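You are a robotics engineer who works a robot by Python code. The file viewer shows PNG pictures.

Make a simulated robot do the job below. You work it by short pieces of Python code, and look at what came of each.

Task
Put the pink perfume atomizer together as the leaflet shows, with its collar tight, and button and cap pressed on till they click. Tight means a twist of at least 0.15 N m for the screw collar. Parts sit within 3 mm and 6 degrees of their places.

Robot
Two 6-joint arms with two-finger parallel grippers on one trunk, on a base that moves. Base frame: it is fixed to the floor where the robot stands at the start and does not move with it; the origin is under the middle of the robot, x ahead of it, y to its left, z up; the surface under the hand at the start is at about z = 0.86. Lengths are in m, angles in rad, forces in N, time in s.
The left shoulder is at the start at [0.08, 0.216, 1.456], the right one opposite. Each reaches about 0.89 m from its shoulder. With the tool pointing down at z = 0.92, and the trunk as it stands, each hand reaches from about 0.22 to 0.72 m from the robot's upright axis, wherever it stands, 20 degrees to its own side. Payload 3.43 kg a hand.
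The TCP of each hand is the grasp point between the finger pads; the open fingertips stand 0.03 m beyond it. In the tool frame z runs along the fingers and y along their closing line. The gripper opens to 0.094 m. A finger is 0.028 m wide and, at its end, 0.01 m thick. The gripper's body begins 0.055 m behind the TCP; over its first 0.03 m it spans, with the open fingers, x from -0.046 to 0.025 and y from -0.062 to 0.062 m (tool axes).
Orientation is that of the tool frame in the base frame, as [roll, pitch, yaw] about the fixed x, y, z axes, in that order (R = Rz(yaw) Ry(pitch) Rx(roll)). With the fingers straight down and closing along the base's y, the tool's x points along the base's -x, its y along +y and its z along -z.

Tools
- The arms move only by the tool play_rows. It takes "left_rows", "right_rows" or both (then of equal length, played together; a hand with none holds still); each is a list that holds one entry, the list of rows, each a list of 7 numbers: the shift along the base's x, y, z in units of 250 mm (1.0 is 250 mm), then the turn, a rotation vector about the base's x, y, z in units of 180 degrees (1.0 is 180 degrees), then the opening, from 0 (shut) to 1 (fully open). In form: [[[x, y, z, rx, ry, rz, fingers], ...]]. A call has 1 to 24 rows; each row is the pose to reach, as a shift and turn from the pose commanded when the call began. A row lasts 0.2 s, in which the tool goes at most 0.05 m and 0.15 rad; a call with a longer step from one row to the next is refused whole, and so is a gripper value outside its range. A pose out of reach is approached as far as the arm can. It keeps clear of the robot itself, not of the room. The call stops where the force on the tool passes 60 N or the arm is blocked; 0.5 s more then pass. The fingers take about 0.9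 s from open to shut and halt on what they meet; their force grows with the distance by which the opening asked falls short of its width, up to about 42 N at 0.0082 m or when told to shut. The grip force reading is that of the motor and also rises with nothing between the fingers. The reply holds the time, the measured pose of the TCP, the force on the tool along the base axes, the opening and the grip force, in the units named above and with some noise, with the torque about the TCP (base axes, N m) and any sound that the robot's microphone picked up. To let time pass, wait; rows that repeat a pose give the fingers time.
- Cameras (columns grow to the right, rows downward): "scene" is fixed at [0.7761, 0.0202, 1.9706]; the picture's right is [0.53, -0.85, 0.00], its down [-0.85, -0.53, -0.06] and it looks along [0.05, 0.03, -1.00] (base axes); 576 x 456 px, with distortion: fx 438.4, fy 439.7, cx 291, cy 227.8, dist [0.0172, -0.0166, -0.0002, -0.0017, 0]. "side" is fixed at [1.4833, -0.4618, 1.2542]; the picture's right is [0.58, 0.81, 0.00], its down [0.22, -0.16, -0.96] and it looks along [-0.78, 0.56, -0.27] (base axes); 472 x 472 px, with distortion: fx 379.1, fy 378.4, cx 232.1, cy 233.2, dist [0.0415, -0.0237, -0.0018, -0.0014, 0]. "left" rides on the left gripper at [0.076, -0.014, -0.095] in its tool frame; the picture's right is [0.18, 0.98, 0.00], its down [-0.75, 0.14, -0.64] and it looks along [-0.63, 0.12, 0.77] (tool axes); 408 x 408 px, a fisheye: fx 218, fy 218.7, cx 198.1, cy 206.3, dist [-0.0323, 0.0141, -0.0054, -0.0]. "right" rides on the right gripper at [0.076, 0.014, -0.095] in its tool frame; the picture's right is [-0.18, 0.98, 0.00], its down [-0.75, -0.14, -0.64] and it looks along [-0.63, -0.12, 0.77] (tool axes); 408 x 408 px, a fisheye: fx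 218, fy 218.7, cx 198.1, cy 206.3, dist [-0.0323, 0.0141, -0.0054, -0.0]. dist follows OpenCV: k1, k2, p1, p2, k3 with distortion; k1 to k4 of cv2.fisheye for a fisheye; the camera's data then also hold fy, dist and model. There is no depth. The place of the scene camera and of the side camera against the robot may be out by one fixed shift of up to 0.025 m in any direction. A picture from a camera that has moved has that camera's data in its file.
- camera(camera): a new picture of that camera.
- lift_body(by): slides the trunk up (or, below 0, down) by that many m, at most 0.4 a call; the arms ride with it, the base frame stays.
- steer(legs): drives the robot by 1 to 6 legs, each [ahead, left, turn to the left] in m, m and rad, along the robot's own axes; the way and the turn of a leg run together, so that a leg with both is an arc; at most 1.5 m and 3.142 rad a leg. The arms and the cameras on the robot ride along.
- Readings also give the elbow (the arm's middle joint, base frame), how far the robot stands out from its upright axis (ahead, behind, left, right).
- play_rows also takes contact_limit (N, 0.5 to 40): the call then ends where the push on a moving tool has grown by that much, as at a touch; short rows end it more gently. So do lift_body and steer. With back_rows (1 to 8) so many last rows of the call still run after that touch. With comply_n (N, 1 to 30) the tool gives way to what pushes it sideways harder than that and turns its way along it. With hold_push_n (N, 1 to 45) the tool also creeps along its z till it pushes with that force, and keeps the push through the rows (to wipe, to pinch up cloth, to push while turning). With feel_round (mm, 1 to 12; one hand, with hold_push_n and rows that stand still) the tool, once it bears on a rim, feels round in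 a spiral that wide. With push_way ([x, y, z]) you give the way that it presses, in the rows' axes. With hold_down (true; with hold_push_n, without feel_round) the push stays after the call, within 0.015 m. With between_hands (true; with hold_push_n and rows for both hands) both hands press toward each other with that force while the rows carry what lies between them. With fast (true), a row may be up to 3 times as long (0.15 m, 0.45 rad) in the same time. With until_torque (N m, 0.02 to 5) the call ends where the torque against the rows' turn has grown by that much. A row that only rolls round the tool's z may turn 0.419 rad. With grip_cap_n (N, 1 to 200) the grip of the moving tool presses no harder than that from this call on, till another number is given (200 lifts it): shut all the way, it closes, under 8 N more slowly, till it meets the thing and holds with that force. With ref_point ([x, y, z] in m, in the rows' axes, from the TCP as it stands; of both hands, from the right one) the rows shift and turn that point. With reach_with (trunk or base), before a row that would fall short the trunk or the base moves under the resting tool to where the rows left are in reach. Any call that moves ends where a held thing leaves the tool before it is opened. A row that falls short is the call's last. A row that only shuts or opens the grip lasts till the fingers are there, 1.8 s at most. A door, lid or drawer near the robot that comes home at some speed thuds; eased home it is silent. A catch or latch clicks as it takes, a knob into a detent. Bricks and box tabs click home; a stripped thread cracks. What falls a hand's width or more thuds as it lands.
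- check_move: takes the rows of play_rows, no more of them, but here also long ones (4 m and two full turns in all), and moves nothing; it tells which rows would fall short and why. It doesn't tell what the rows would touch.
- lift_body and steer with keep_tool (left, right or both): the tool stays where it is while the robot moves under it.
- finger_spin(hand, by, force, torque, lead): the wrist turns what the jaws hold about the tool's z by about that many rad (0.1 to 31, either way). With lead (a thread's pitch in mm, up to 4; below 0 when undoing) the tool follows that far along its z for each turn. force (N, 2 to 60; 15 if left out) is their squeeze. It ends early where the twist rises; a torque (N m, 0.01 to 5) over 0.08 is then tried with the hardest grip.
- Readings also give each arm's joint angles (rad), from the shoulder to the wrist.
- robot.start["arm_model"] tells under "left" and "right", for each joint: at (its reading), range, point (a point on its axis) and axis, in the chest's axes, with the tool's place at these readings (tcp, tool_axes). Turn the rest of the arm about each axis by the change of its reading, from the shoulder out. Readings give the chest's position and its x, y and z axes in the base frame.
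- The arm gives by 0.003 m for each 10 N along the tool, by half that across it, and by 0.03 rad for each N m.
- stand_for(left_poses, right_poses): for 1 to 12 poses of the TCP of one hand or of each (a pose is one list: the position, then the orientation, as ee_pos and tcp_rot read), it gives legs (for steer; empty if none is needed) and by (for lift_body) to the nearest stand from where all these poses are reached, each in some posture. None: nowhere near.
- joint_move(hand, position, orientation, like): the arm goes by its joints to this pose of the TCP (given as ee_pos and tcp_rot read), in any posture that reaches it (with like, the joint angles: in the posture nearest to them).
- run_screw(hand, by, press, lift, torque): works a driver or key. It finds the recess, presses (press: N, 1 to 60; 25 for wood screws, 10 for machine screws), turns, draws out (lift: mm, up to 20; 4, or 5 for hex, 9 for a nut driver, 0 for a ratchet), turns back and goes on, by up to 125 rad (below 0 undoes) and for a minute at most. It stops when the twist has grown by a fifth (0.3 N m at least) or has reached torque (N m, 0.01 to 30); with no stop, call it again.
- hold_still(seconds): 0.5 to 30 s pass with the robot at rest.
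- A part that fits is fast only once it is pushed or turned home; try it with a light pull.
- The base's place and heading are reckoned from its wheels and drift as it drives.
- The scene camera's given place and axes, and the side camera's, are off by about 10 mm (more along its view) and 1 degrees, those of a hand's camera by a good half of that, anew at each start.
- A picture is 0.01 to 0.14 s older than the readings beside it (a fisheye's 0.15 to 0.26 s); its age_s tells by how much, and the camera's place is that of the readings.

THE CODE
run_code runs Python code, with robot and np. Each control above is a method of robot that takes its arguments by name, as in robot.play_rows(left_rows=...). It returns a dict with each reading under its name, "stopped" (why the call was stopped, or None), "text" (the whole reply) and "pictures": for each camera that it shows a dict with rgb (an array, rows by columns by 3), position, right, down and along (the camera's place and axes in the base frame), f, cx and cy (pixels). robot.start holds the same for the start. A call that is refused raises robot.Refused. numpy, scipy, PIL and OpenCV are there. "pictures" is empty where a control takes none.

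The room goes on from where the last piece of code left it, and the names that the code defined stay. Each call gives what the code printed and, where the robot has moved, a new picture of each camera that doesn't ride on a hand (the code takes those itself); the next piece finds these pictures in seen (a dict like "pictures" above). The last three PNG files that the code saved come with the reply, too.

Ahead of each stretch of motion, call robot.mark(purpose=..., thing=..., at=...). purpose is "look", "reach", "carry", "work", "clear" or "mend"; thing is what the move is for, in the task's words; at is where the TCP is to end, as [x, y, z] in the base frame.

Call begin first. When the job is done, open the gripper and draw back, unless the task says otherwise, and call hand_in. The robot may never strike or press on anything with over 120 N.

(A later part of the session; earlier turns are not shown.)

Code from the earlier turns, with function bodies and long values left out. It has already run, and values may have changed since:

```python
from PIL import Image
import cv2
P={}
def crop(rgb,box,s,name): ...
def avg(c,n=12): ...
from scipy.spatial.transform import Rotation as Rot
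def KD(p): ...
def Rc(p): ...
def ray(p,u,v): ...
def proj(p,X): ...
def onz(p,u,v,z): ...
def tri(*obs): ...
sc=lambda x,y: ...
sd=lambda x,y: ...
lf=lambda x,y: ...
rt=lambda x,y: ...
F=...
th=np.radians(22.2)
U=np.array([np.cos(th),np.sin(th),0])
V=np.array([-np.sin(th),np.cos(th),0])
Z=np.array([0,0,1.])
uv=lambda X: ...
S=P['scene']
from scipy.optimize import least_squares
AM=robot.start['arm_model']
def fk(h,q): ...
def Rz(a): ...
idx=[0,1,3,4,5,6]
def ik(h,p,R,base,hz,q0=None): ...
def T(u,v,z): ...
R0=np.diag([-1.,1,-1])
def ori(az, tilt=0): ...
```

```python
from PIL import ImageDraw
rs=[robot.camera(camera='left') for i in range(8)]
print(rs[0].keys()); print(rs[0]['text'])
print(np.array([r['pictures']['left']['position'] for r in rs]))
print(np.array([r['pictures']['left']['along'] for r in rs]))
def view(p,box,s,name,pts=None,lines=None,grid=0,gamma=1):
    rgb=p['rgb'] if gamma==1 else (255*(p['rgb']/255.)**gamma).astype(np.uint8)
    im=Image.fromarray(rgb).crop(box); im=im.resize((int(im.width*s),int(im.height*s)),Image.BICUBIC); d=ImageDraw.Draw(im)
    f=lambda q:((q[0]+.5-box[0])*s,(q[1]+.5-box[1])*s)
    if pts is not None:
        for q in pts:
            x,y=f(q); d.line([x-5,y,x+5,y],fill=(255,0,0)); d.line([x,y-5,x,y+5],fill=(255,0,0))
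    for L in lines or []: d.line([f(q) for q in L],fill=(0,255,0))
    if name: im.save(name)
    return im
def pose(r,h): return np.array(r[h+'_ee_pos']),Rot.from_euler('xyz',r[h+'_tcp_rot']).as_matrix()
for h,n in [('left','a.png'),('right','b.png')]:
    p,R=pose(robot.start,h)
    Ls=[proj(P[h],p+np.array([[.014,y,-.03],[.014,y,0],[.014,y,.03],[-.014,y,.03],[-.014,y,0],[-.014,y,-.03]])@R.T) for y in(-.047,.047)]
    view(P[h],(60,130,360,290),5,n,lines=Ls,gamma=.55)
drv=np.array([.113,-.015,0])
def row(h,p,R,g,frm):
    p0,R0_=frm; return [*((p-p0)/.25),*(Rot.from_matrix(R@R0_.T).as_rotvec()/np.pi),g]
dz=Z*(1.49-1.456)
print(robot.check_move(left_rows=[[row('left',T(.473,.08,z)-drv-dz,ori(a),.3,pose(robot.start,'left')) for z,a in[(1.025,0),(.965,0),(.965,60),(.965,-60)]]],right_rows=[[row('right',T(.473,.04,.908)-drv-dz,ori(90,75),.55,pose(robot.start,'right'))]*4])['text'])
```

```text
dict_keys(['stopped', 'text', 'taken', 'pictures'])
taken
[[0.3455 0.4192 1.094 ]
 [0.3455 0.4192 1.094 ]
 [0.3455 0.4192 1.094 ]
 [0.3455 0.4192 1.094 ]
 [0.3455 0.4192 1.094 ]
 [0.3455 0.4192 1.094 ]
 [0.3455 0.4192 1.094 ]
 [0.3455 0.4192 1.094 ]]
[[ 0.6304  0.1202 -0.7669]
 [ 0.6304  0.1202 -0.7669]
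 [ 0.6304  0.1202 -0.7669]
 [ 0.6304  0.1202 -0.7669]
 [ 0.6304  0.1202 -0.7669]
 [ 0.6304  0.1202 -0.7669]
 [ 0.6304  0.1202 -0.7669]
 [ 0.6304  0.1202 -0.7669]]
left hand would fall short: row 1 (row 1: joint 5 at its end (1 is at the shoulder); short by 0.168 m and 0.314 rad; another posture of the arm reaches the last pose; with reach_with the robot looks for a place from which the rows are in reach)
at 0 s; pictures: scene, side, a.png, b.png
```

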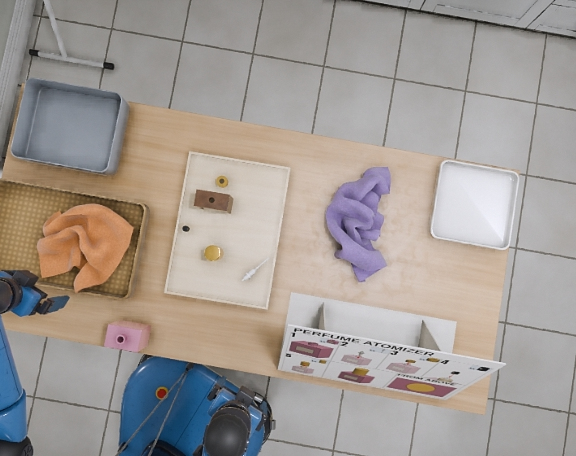

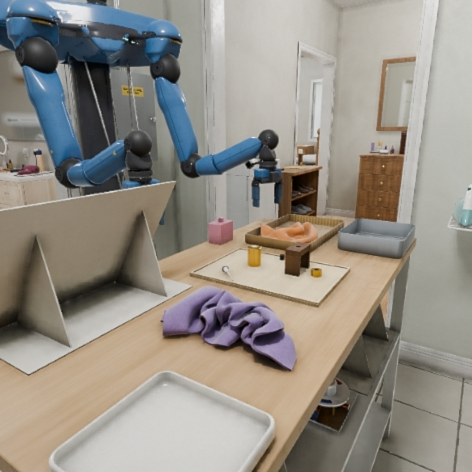

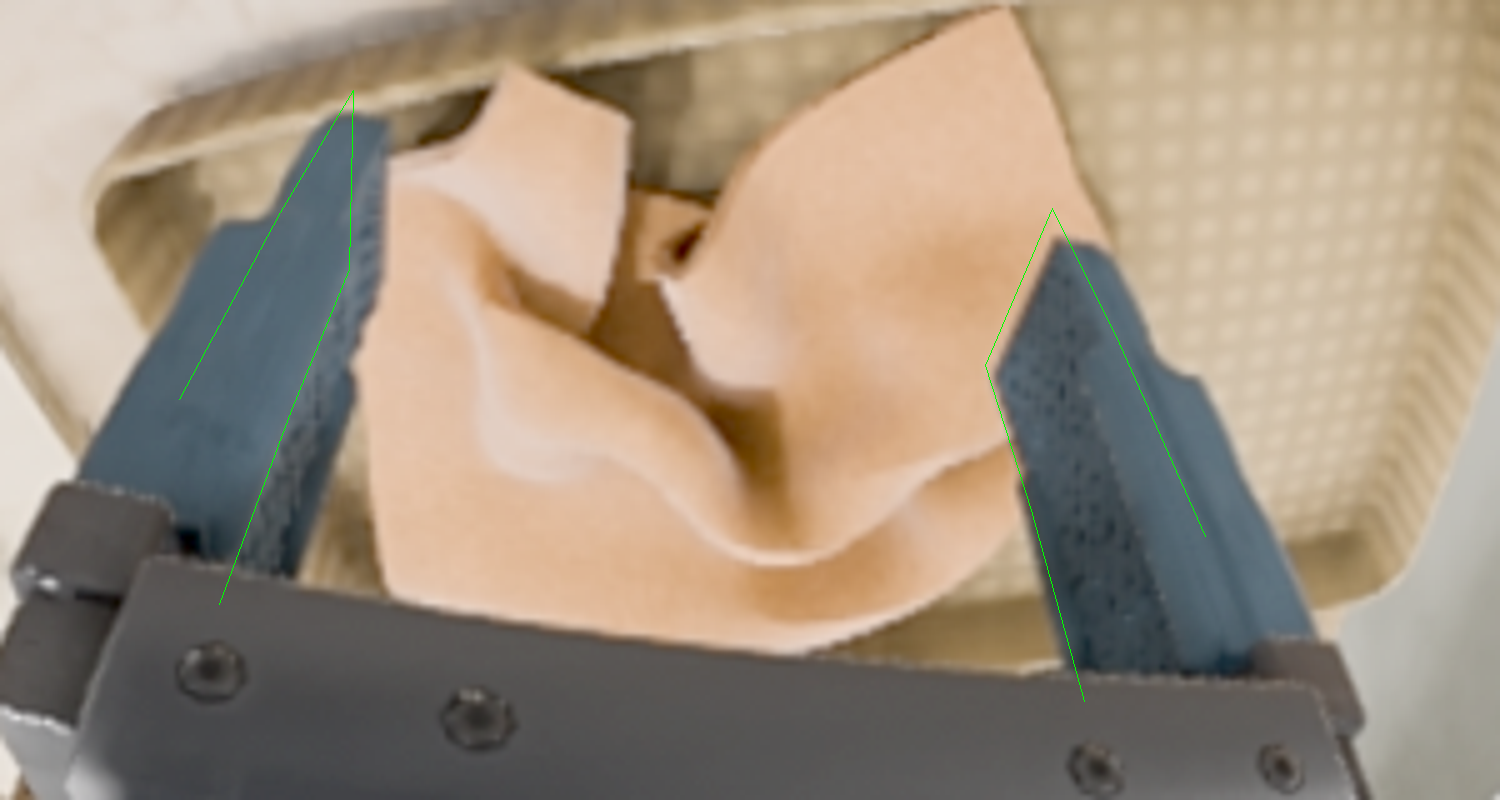

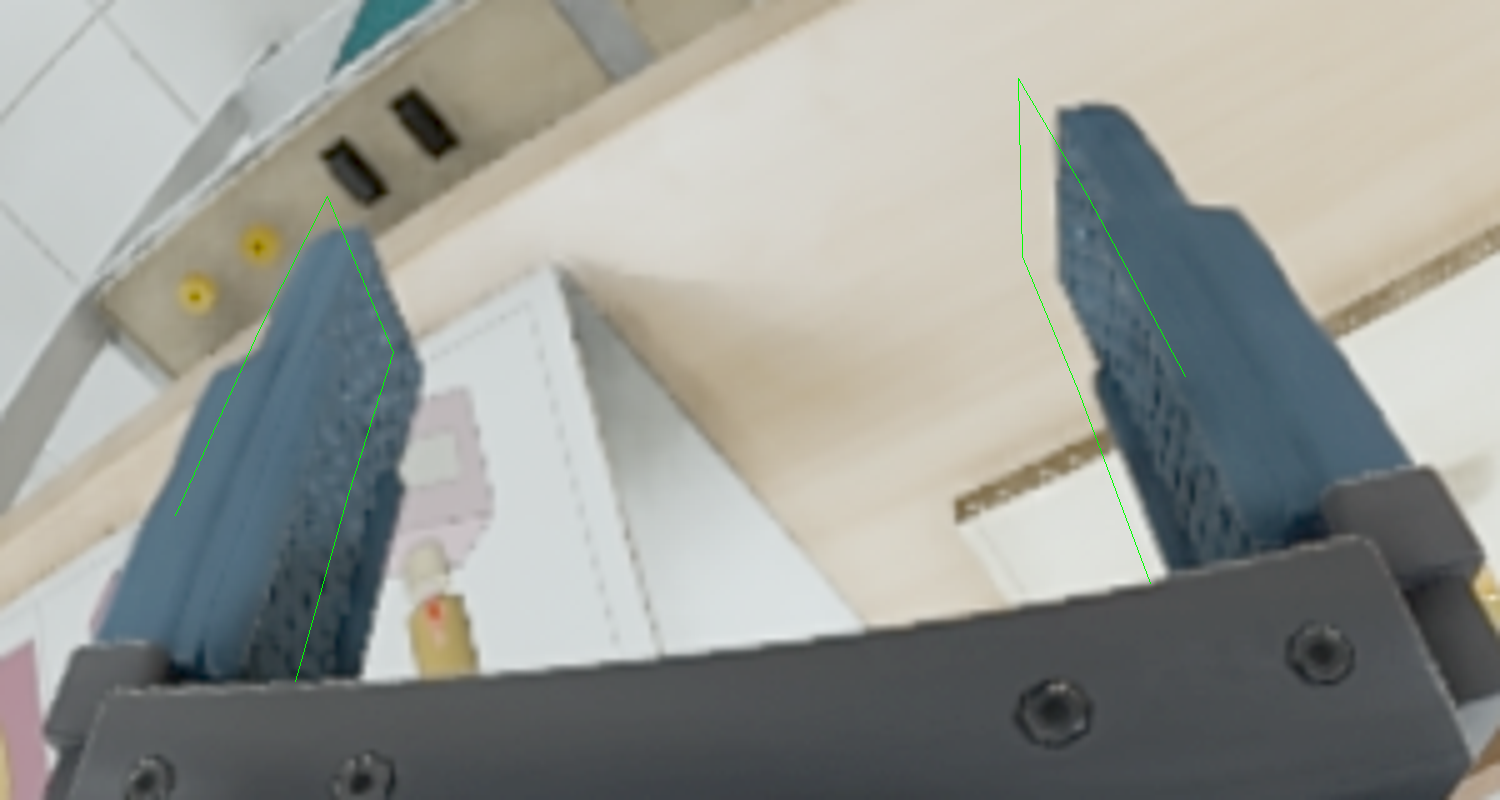

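```python
def equiv(p,R,b,hz):
    Rb=Rz(b[2]); return Rb.T@(p-np.array([b[0],b[1],hz-1.456])),Rb.T@R
for hd,ub,vb in [(0,.1,-.045),(4,.107,-.08),(7,.11,-.1)]:
  b=np.r_[T(ub,vb,0)[:2],np.radians(hd)]; print(b)
  for hz in [1.5]:
    print(robot.check_move(left_rows=[[row('left',*equiv(T(.473,.08,z),ori(a),b,hz),.3,pose(robot.start,'left')) for z,a in[(.97,0),(1.025,0),(.965,0),(.965,60),(.965,-60)]]],right_rows=[[row('right',*equiv(T(.473,.04,.908),ori(90,73),b,hz),.55,pose(robot.start,'right'))]*5])['text'])
    print(ik('right',T(.473,.04,.908),ori(90,73),b,hz))
  for hz in [1.24,1.28]:
    print(hz,robot.check_move(left_rows=[[row('left',*equiv(T(.88,-.078,z),ori(a),b,hz),.3,pose(robot.start,'left')) for z,a in[(.895,0),(.98,0)]]])['text'])
    print(ik('left',T(.88,-.078,.895),ori(0),b,hz))
```

```text
[ 0.1096 -0.0039  0.    ]
every row is in reach
(array([-0.6901,  0.3203,  0.    ,  0.691 ,  1.4654, -1.163 , -2.0626]), np.float64(5.874317760375469e-16))
1.24 left hand would fall short: row 1 (row 1: joint 5 at its end (1 is at the shoulder); short by 0.327 m and 0.349 rad; another posture of the arm reaches the last pose; with reach_with the robot looks for a place from which the rows are in reach)
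(array([ 0.0742,  1.0801,  0.    ,  0.5998,  0.0002, -1.68  ,  0.3133]), np.float64(1.7791931608166597e-16))
1.28 every row is in reach
(array([ 0.0741,  1.1147,  0.    ,  0.4027,  0.0002, -1.5174,  0.3133]), np.float64(2.663139108651439e-16))
[ 0.1293 -0.0336  0.0698]
every row is in reach
(array([-0.7239,  0.2779,  0.    ,  0.7574,  1.5041, -1.0769, -2.0277]), np.float64(3.9604430846709657e-16))
1.24 left hand would fall short: row 1 (row 1: joint 5 at its end (1 is at the shoulder); short by 0.335 m and 0.279 rad; another posture of the arm reaches the last pose; with reach_with the robot looks for a place from which the rows are in reach)
(array([ 0.0425,  1.0648,  0.    ,  0.6312,  0.0002, -1.6961,  0.2752]), np.float64(2.3873512753559616e-16))
1.28 every row is in reach
(array([ 0.0425,  1.087 ,  0.    ,  0.4601,  0.0002, -1.5472,  0.2751]), np.float64(4.395125739771006e-16))
[ 0.1396 -0.051   0.1222]
every row is in reach
(array([-0.7331,  0.2552,  0.    ,  0.7917,  1.5269, -1.0245, -2.0109]), np.float64(6.684635734394645e-16))
1.24 left hand would fall short: row 1 (row 1: joint 5 at its end (1 is at the shoulder); short by 0.347 m and 0.227 rad; another posture of the arm reaches the last pose; with reach_with the robot looks for a place from which the rows are in reach)
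(array([ 0.0116,  1.0867,  0.    ,  0.5862,  0.0002, -1.673 ,  0.2537]), np.float64(2.43998105976303e-16))
1.28 every row is in reach
(array([ 0.0116,  1.1288,  0.    ,  0.3732,  0.0002, -1.5021,  0.2537]), np.float64(4.700926497967996e-16))
at 0 s; pictures: scene, side
```

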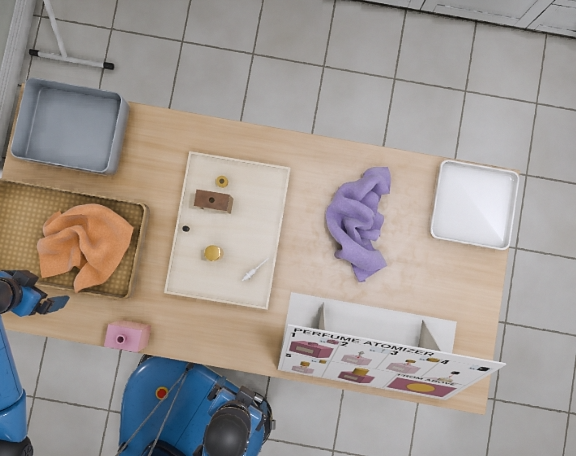

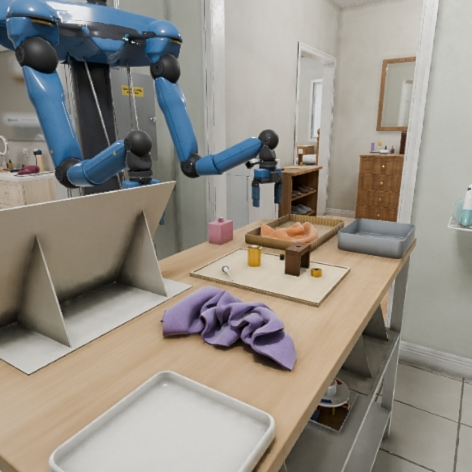

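```python
from scipy.interpolate import PchipInterpolator
last=robot.start
G={'left':1.0,'right':1.0}
def cur(h): return pose(last,h)
def path(h,wps,frm=None):
    p0,R0_=frm or cur(h)
    X=[np.r_[np.zeros(6),G[h]]]
    for p,R,w in wps: X.append(np.r_[p-p0,Rot.from_matrix(R@R0_.T).as_rotvec(),G[h] if w is None else w/.094])
    X=np.array(X); d=np.diff(X,axis=0)
    s=np.r_[0,np.cumsum(np.maximum(np.maximum(np.linalg.norm(d[:,:3],axis=1)/.05,np.linalg.norm(d[:,3:6],axis=1)/.15),1e-3))]
    D=PchipInterpolator(s,X)(np.linspace(0,s[-1],400)); d=np.diff(D,axis=0)
    c=np.r_[0,np.cumsum(np.maximum(np.maximum(np.linalg.norm(d[:,:3],axis=1)/.05,np.linalg.norm(d[:,3:6],axis=1)/.15),1e-7))]
    return D,c
def ease(n):
    v=np.minimum(np.minimum(np.arange(1,n+1),np.arange(n,0,-1))/2.5,1); return np.cumsum(v)/v.sum()
def plan(speed=.75,n=None,**w):
    ps={h:path(h,x) for h,x in w.items()}; L=max(c[-1] for D,c in ps.values())
    if n is None:
        n=2
        while np.diff(np.r_[0,ease(n)]).max()*L>speed: n+=1
    out={}
    for h,(D,c) in ps.items():
        Y=np.stack([np.interp(ease(n)*c[-1],c,D[:,k]) for k in range(7)],1)
        Y[:,:3]/=.25;Y[:,3:6]/=np.pi;Y[:,6]=np.clip(Y[:,6],0,1); out[h+'_rows']=[Y.tolist()]
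    return out
def rep(r,full=False):
    global last; last=r
    if full: print(r['text'])
    else:
        print('\n'.join(l for l in r['text'].split('\n') if not l.startswith(('left_','right_','chest axes','stands','trunk'))))
    for h in('left','right'):
        p,R=pose(r,h); print(h,'uvz',uv(p),'z',uv(R[:,2]),'F',uv(np.array(r[h+'_force'])).round(1),'T',r[h+'_torque'],'w',r[h+'_grip_width'],r[h+'_grip_force'])
    return r
def play(rows,**k):
    r=robot.play_rows(**rows,**k)
    for h in G:
        if h+'_rows' in rows: G[h]=rows[h+'_rows'][0][-1][6]
    return rep(r)
LOG=[]
def snap(c,n=6):
    p=avg(c,n); p['cam']=c; p['r']=last; LOG.append(p); print('snap',len(LOG)-1,c); return p
pumpdir=T(np.cos(np.radians(-40)),np.sin(np.radians(-40)),0)
pre=T(.659,-.180,.965)-.016*pumpdir
rows=plan(right=[(pre-drv,ori(-40),.036)])
print(len(rows['right_rows'][0]),uv(pre-drv),robot.check_move(**rows)['text'])
robot.mark(purpose='reach',thing='pump',at=pre.tolist())
play(rows)
pA=snap('right')
view(pA,(0,0,408,408),2.5,'a.png')
print(last['text']); print({k:v for k,v in pA.items() if k not in('rgb','r')})
```

```text
7 [ 0.5478 -0.1131  0.965 ] every row is in reach
t: 1.9
right joints allow a turn about the tool's z of: [2.094, -3.84]
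robot x, y, heading: [-0.0012, 0.0008, -0.003]
chest position: [0.0005, 0.0023, 1.4572]
left uvz [0.5553 0.2431 0.9998] z [-0.0002 -0.0005 -1.    ] F [-0.3  0.   0. ] T [0.05, 0.0, 0.02] w 0.0941 0.0
right uvz [ 0.5477 -0.1131  0.9651] z [ 0.0027 -0.003  -1.    ] F [ 0.2  1.2 -0.3] T [0.03, -0.01, 0.01] w 0.0354 0.1
snap 0 right
t: 1.9
left_ee_pos: [0.4223, 0.4349, 0.9998]
left_tcp_rot: [-3.141, 0.0, 3.141]
left_force: [-0.3, -0.1, 0.0]
left_torque: [0.05, 0.0, 0.02]
left_grip_width: 0.0941
left_grip_force: 0.0
left_joint angles: [0.569, 0.18, 0.0, 1.82, 0.0, -2.0, -0.569]
left_elbow: [0.1626, 0.2693, 1.106]
right_ee_pos: [0.5498, 0.1022, 0.9651]
right_tcp_rot: [-3.141, 0.004, 2.827]
right_force: [-0.3, 1.2, -0.3]
right_torque: [0.03, -0.01, 0.01]
right_grip_width: 0.0354
right_grip_force: 0.1
right_joint angles: [-0.597, 0.644, 0.0, 0.988, -0.002, -1.63, 0.909]
right_elbow: [0.2881, -0.0753, 1.1899]
right joints allow a turn about the tool's z of: [2.094, -3.84]
trunk travel left (down, up): [-0.787, 0.053]
robot x, y, heading: [-0.0012, 0.0008, -0.003]
stands out: [0.602, 0.332, 0.496, 0.312]
chest position: [0.0005, 0.0023, 1.4572]
chest axes: [[1.0, 0.0, -0.0003], [0.0, 1.0, -0.0003], [0.0003, 0.0003, 1.0]]
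{'position': array([0.4811, 0.1401, 1.0608]), 'right': array([ 0.4781,  0.8783, -0.0016]), 'down': array([ 0.6723, -0.3649,  0.644 ]), 'along': array([ 0.565, -0.309, -0.765]), 'f': 218.0, 'cx': 198.1, 'cy': 206.3, 'fy': 218.7, 'dist': array([-0.0323,  0.0141, -0.0054, -0.    ]), 'model': 'fisheye', 'age_s': 0.166, 'cam': 'right'}
at 2 s; pictures: scene, side, a.png
```

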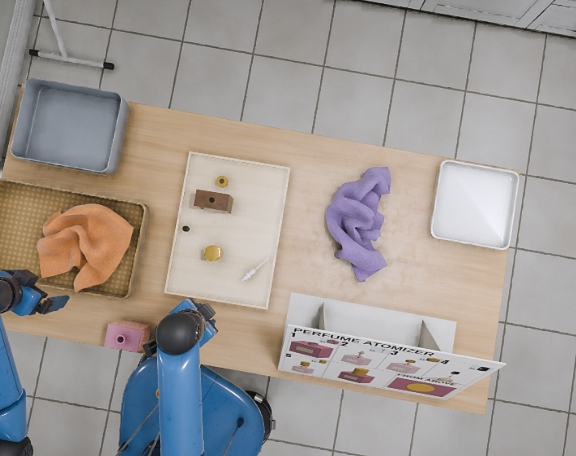

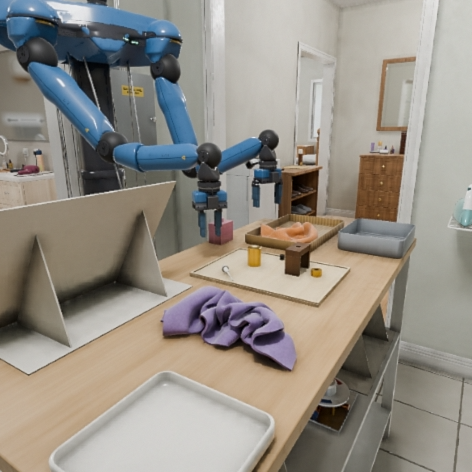

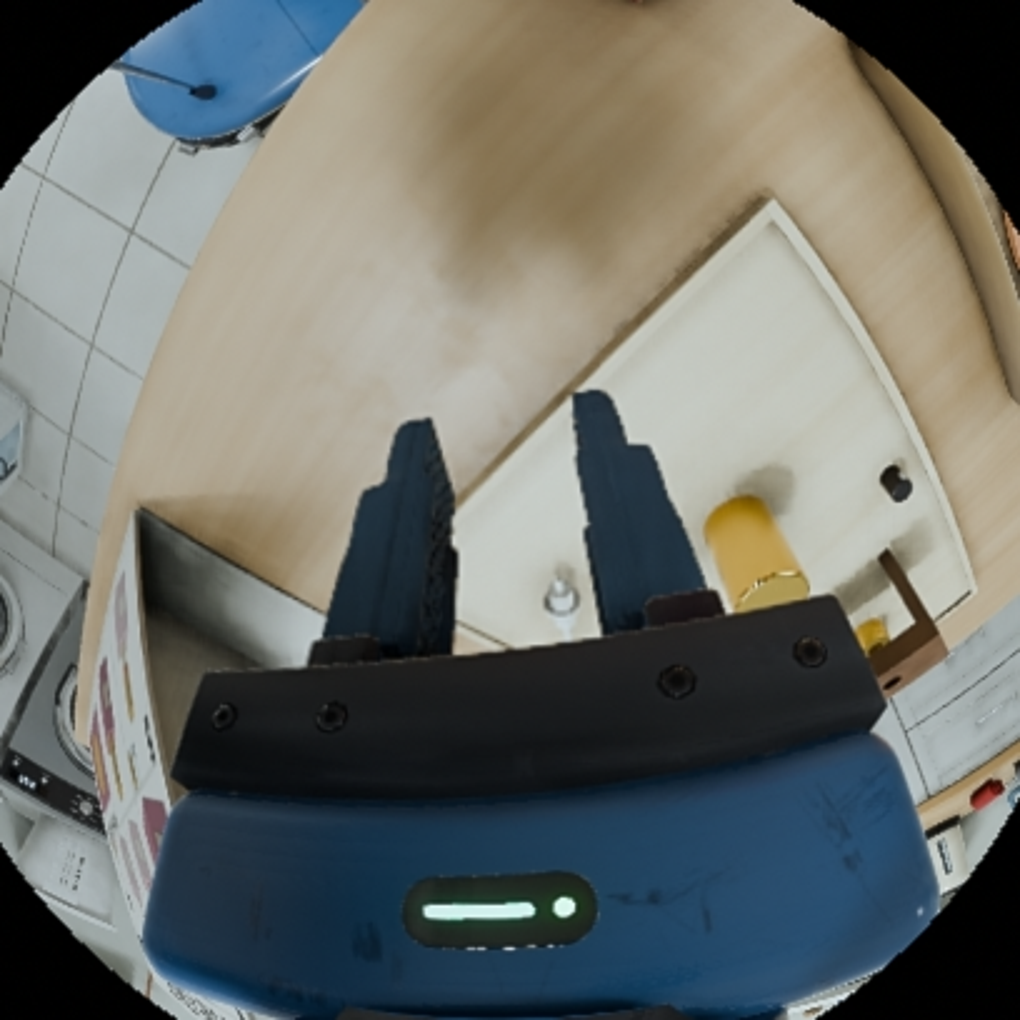

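```python
sideA=avg('side',6); sceneA=avg('scene',6); rA=last
rep(robot.steer(legs=[[.115,-.015,0]]))
pB=snap('right'); pBl=snap('left'); sideB=avg('side',6); rB=last
view(pB,(0,0,408,408),2.5,'a.png')
view(pB,(150,90,270,230),8,'b.png',gamma=1.5)
view(pBl,(0,0,408,408),2.5,'c.png')
```

```text
t: 3.8
robot x, y, heading: [0.1138, -0.0139, 0.001]
chest position: [0.1126, -0.0138, 1.4565]
left uvz [0.6525 0.1851 1.0006] z [ 0.0016 -0.0013 -1.    ] F [-0.5  0.5  1. ] T [0.02, 0.0, 0.01] w 0.0941 0.1
right uvz [ 0.6465 -0.1693  0.9669] z [ 0.0056 -0.0027 -1.    ] F [-0.1 -0.1 -0.5] T [0.0, -0.02, 0.0] w 0.0354 0.0
snap 1 right
snap 2 left
at 4 s; pictures: scene, side, a.png, b.png, c.png
```

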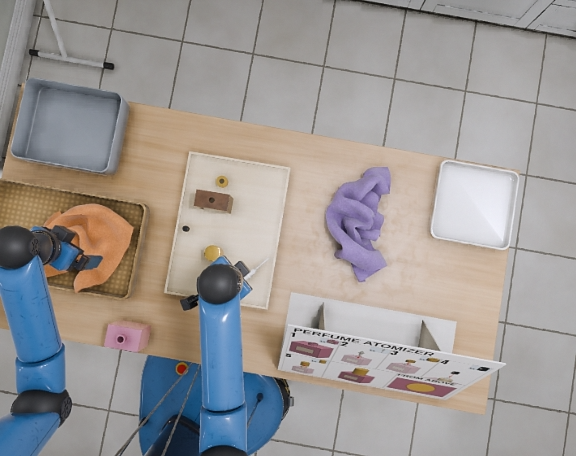

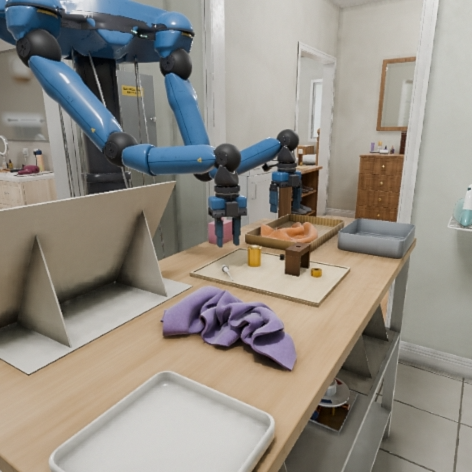

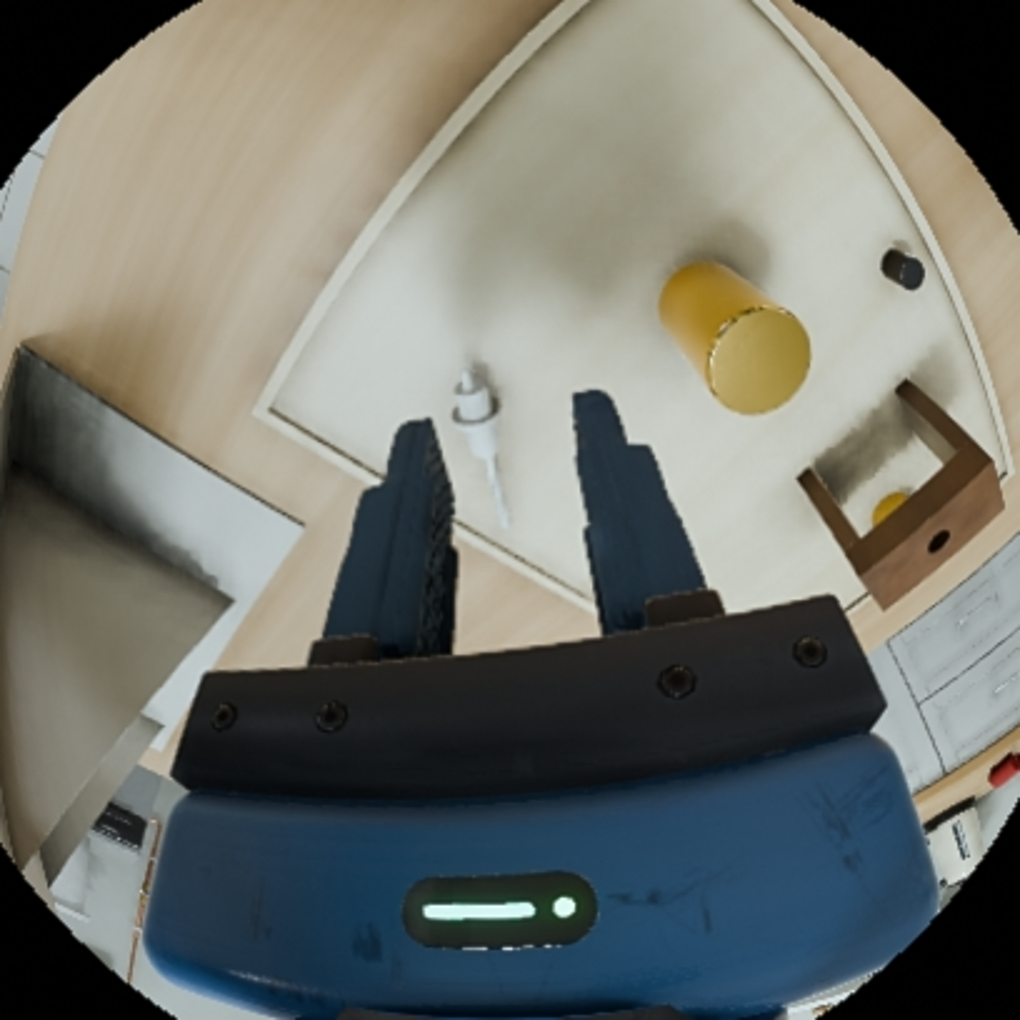

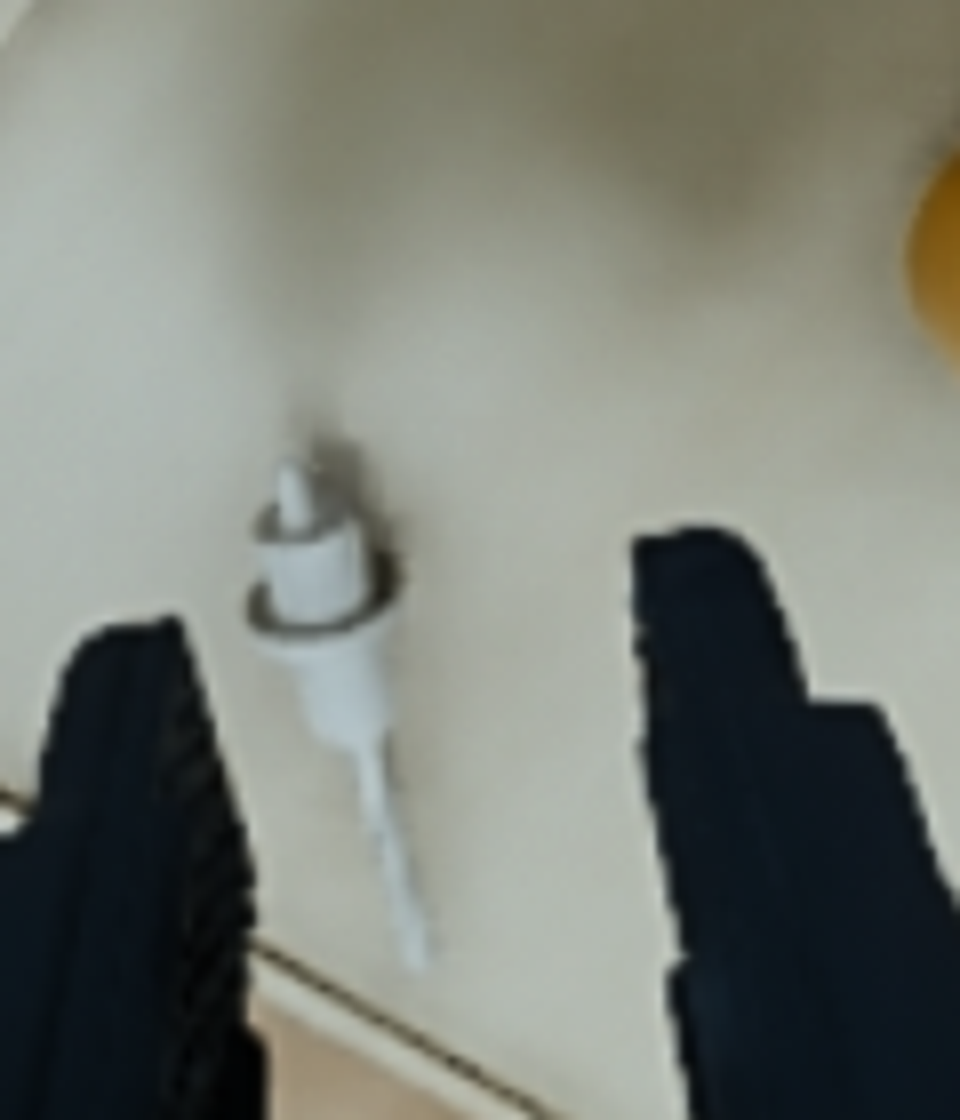

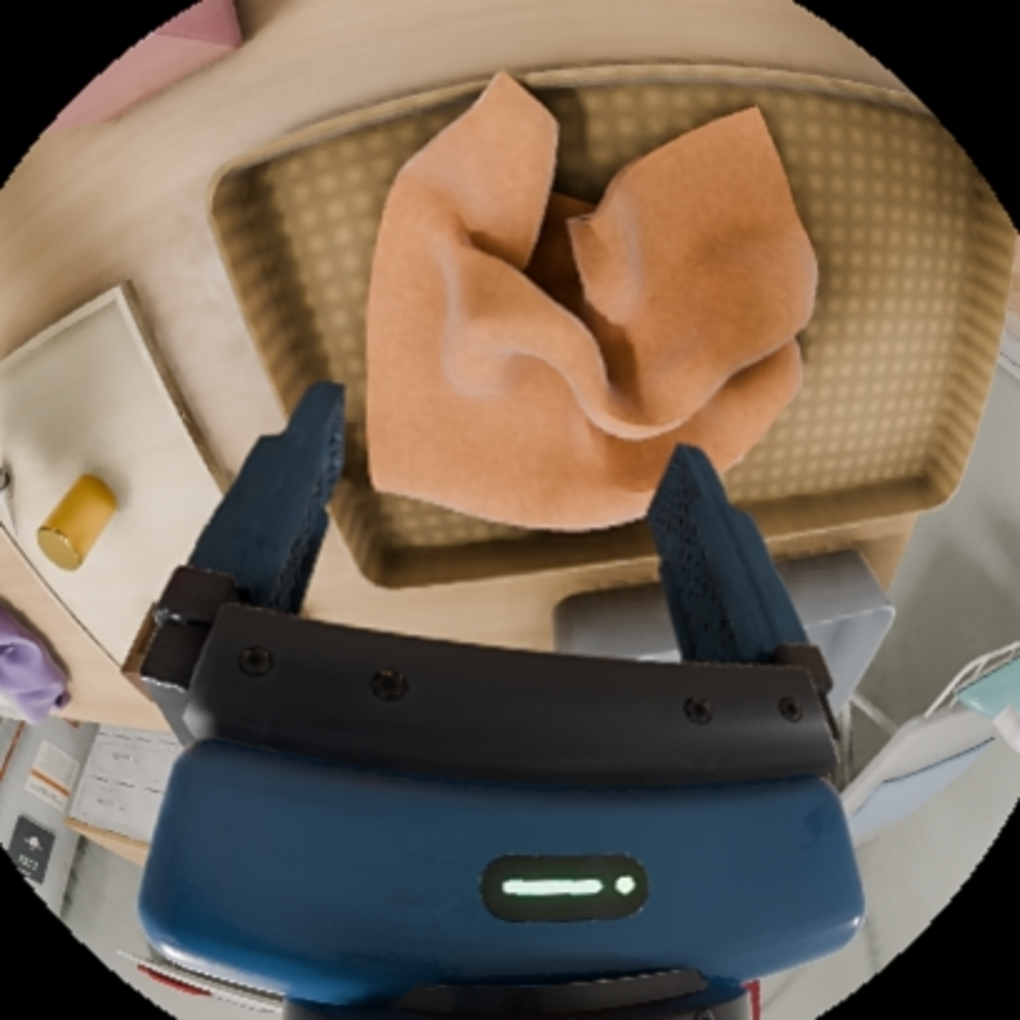

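```python
for c in P: P[c]['cam']=c; P[c]['r']=robot.start
IM={'S':P['scene'],'D':P['side'],'L0':P['left'],'R0':P['right'],'RA':pA,'RB':pB,'LB':pBl}
for k,p in IM.items():
    if p['cam'] in G:
        t,R=pose(p['r'],p['cam']); print(k,R.T@(p['position']-t),R.T@p['right'],R.T@p['along'])
def tiles(items,name,half=8,s=14,cols=6,gamma=1):
    n=len(items); w=(2*half+1)*s; rowsn=(n+cols-1)//cols
    out=Image.new('RGB',(cols*(w+4),rowsn*(w+4)))
    for i,(k,lab,(u,v)) in enumerate(items):
        cu,cv=int(round(u)),int(round(v))
        im=view(IM[k],(cu-half,cv-half,cu+half+1,cv+half+1),s,None,pts=[(u,v)],gamma=gamma)
        ImageDraw.Draw(im).text((2,2),f'{k} {lab} {u:.1f},{v:.1f}',fill=(0,255,0))
        out.paste(im,((i%cols)*(w+4),(i//cols)*(w+4)))
    out.save(name)
q=lambda x,y:(x/2.5-.5,y/2.5-.5)
OB={}
for k in ['neck','captop','standhole','collar','button','tubetip','trayNL','trayNR','trayFR','trayFL','b1','b2','b3','b2low']:
    OB[k]={'S':F[k][0][1:],'D':F[k][1][1:]}
def add(k,**o): OB.setdefault(k,{}).update(o)
add('neck',L0=(40/5-.5,60+357/5-.5))
add('captop',RB=q(760,360),LB=q(59,548),L0=(197/5-.5,60+1003/5-.5))
add('standhole',RB=q(939,542),RA=q(893,683),R0=(240+613/5-.5,50+1169/5-.5))
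add('button',RB=q(909,274),RA=q(900,490))
add('tubetip',RB=(150+420/8-.5,90+966/8-.5))
add('trayNL',L0=(263/5-.5,60+627/5-.5),R0=(240+738/5-.5,50+573/5-.5),RA=q(774,199),LB=q(120,286))
add('trayNR',R0=(240+54/5-.5,50+925/5-.5),RB=q(251,413))
add('trayFL',RA=q(977,592),RB=q(1014,475))
add('b3',L0=(243/5-.5,60+370/5-.5))
add('b2',L0=(50/5-.5,60+475/5-.5))
add('b4',L0=(158/5-.5,60+143/5-.5),S=sc(69,1032)[1:])
add('b3low',L0=(399/5-.5,60+257/5-.5),LB=q(242,44),D=sd(371,313)[1:])
add('b2low',R0=(240+738/5-.5,50+300/5-.5))
it=[(im,k,o) for k,d in OB.items() for im,o in d.items()]
it1=[i for i in it if i[0] not in 'SD']; it2=[i for i in it if i[0] in 'SD']
tiles(it1,'a.png'); tiles(it2,'b.png')
# finger tip corners: (image, sign x, sign y, width, pixel)
f5=lambda x,y:(60+x/5-.5,130+y/5-.5)
FG=[('L0',1,-1,.094,f5(388,120)),('L0',-1,-1,.094,f5(380,292)),('L0',1,1,.094,f5(1058,237)),('L0',-1,1,.094,f5(994,380)),
('R0',1,-1,.094,f5(365,228)),('R0',-1,-1,.094,f5(424,372)),('R0',1,1,.094,f5(1057,108)),('R0',-1,1,.094,f5(1058,275)),
('RB',1,-1,.0354,(150+181/8-.5,90+615/8-.5)),('RB',-1,-1,.0354,(150+256/8-.5,90+890/8-.5)),('RB',1,1,.0354,(150+631/8-.5,90+537/8-.5)),('RB',-1,1,.0354,(150+650/8-.5,90+815/8-.5))]
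tiles([(f[0],str(f[1:3]),f[4]) for f in FG],'c.png',half=14,s=12,cols=4,gamma=.6)
```

```text
L0 [ 0.076  -0.015  -0.0937] [ 0.1859  0.9826 -0.0023] [-0.6303  0.121   0.7668]
R0 [ 0.0755  0.016  -0.0961] [-0.1857  0.9826 -0.0004] [-0.632  -0.1192  0.7657]
RA [ 0.0767  0.0147 -0.096 ] [-0.1829  0.9831  0.0017] [-0.6298 -0.1186  0.7676]
RB [ 0.0768  0.0136 -0.0963] [-0.1822  0.9832  0.0004] [-0.6307 -0.1171  0.7671]
LB [ 0.0766 -0.0141 -0.0941] [0.1866 0.9824 0.0008] [-0.6307  0.1191  0.7669]
at 4 s; pictures: a.png, b.png, c.png
```

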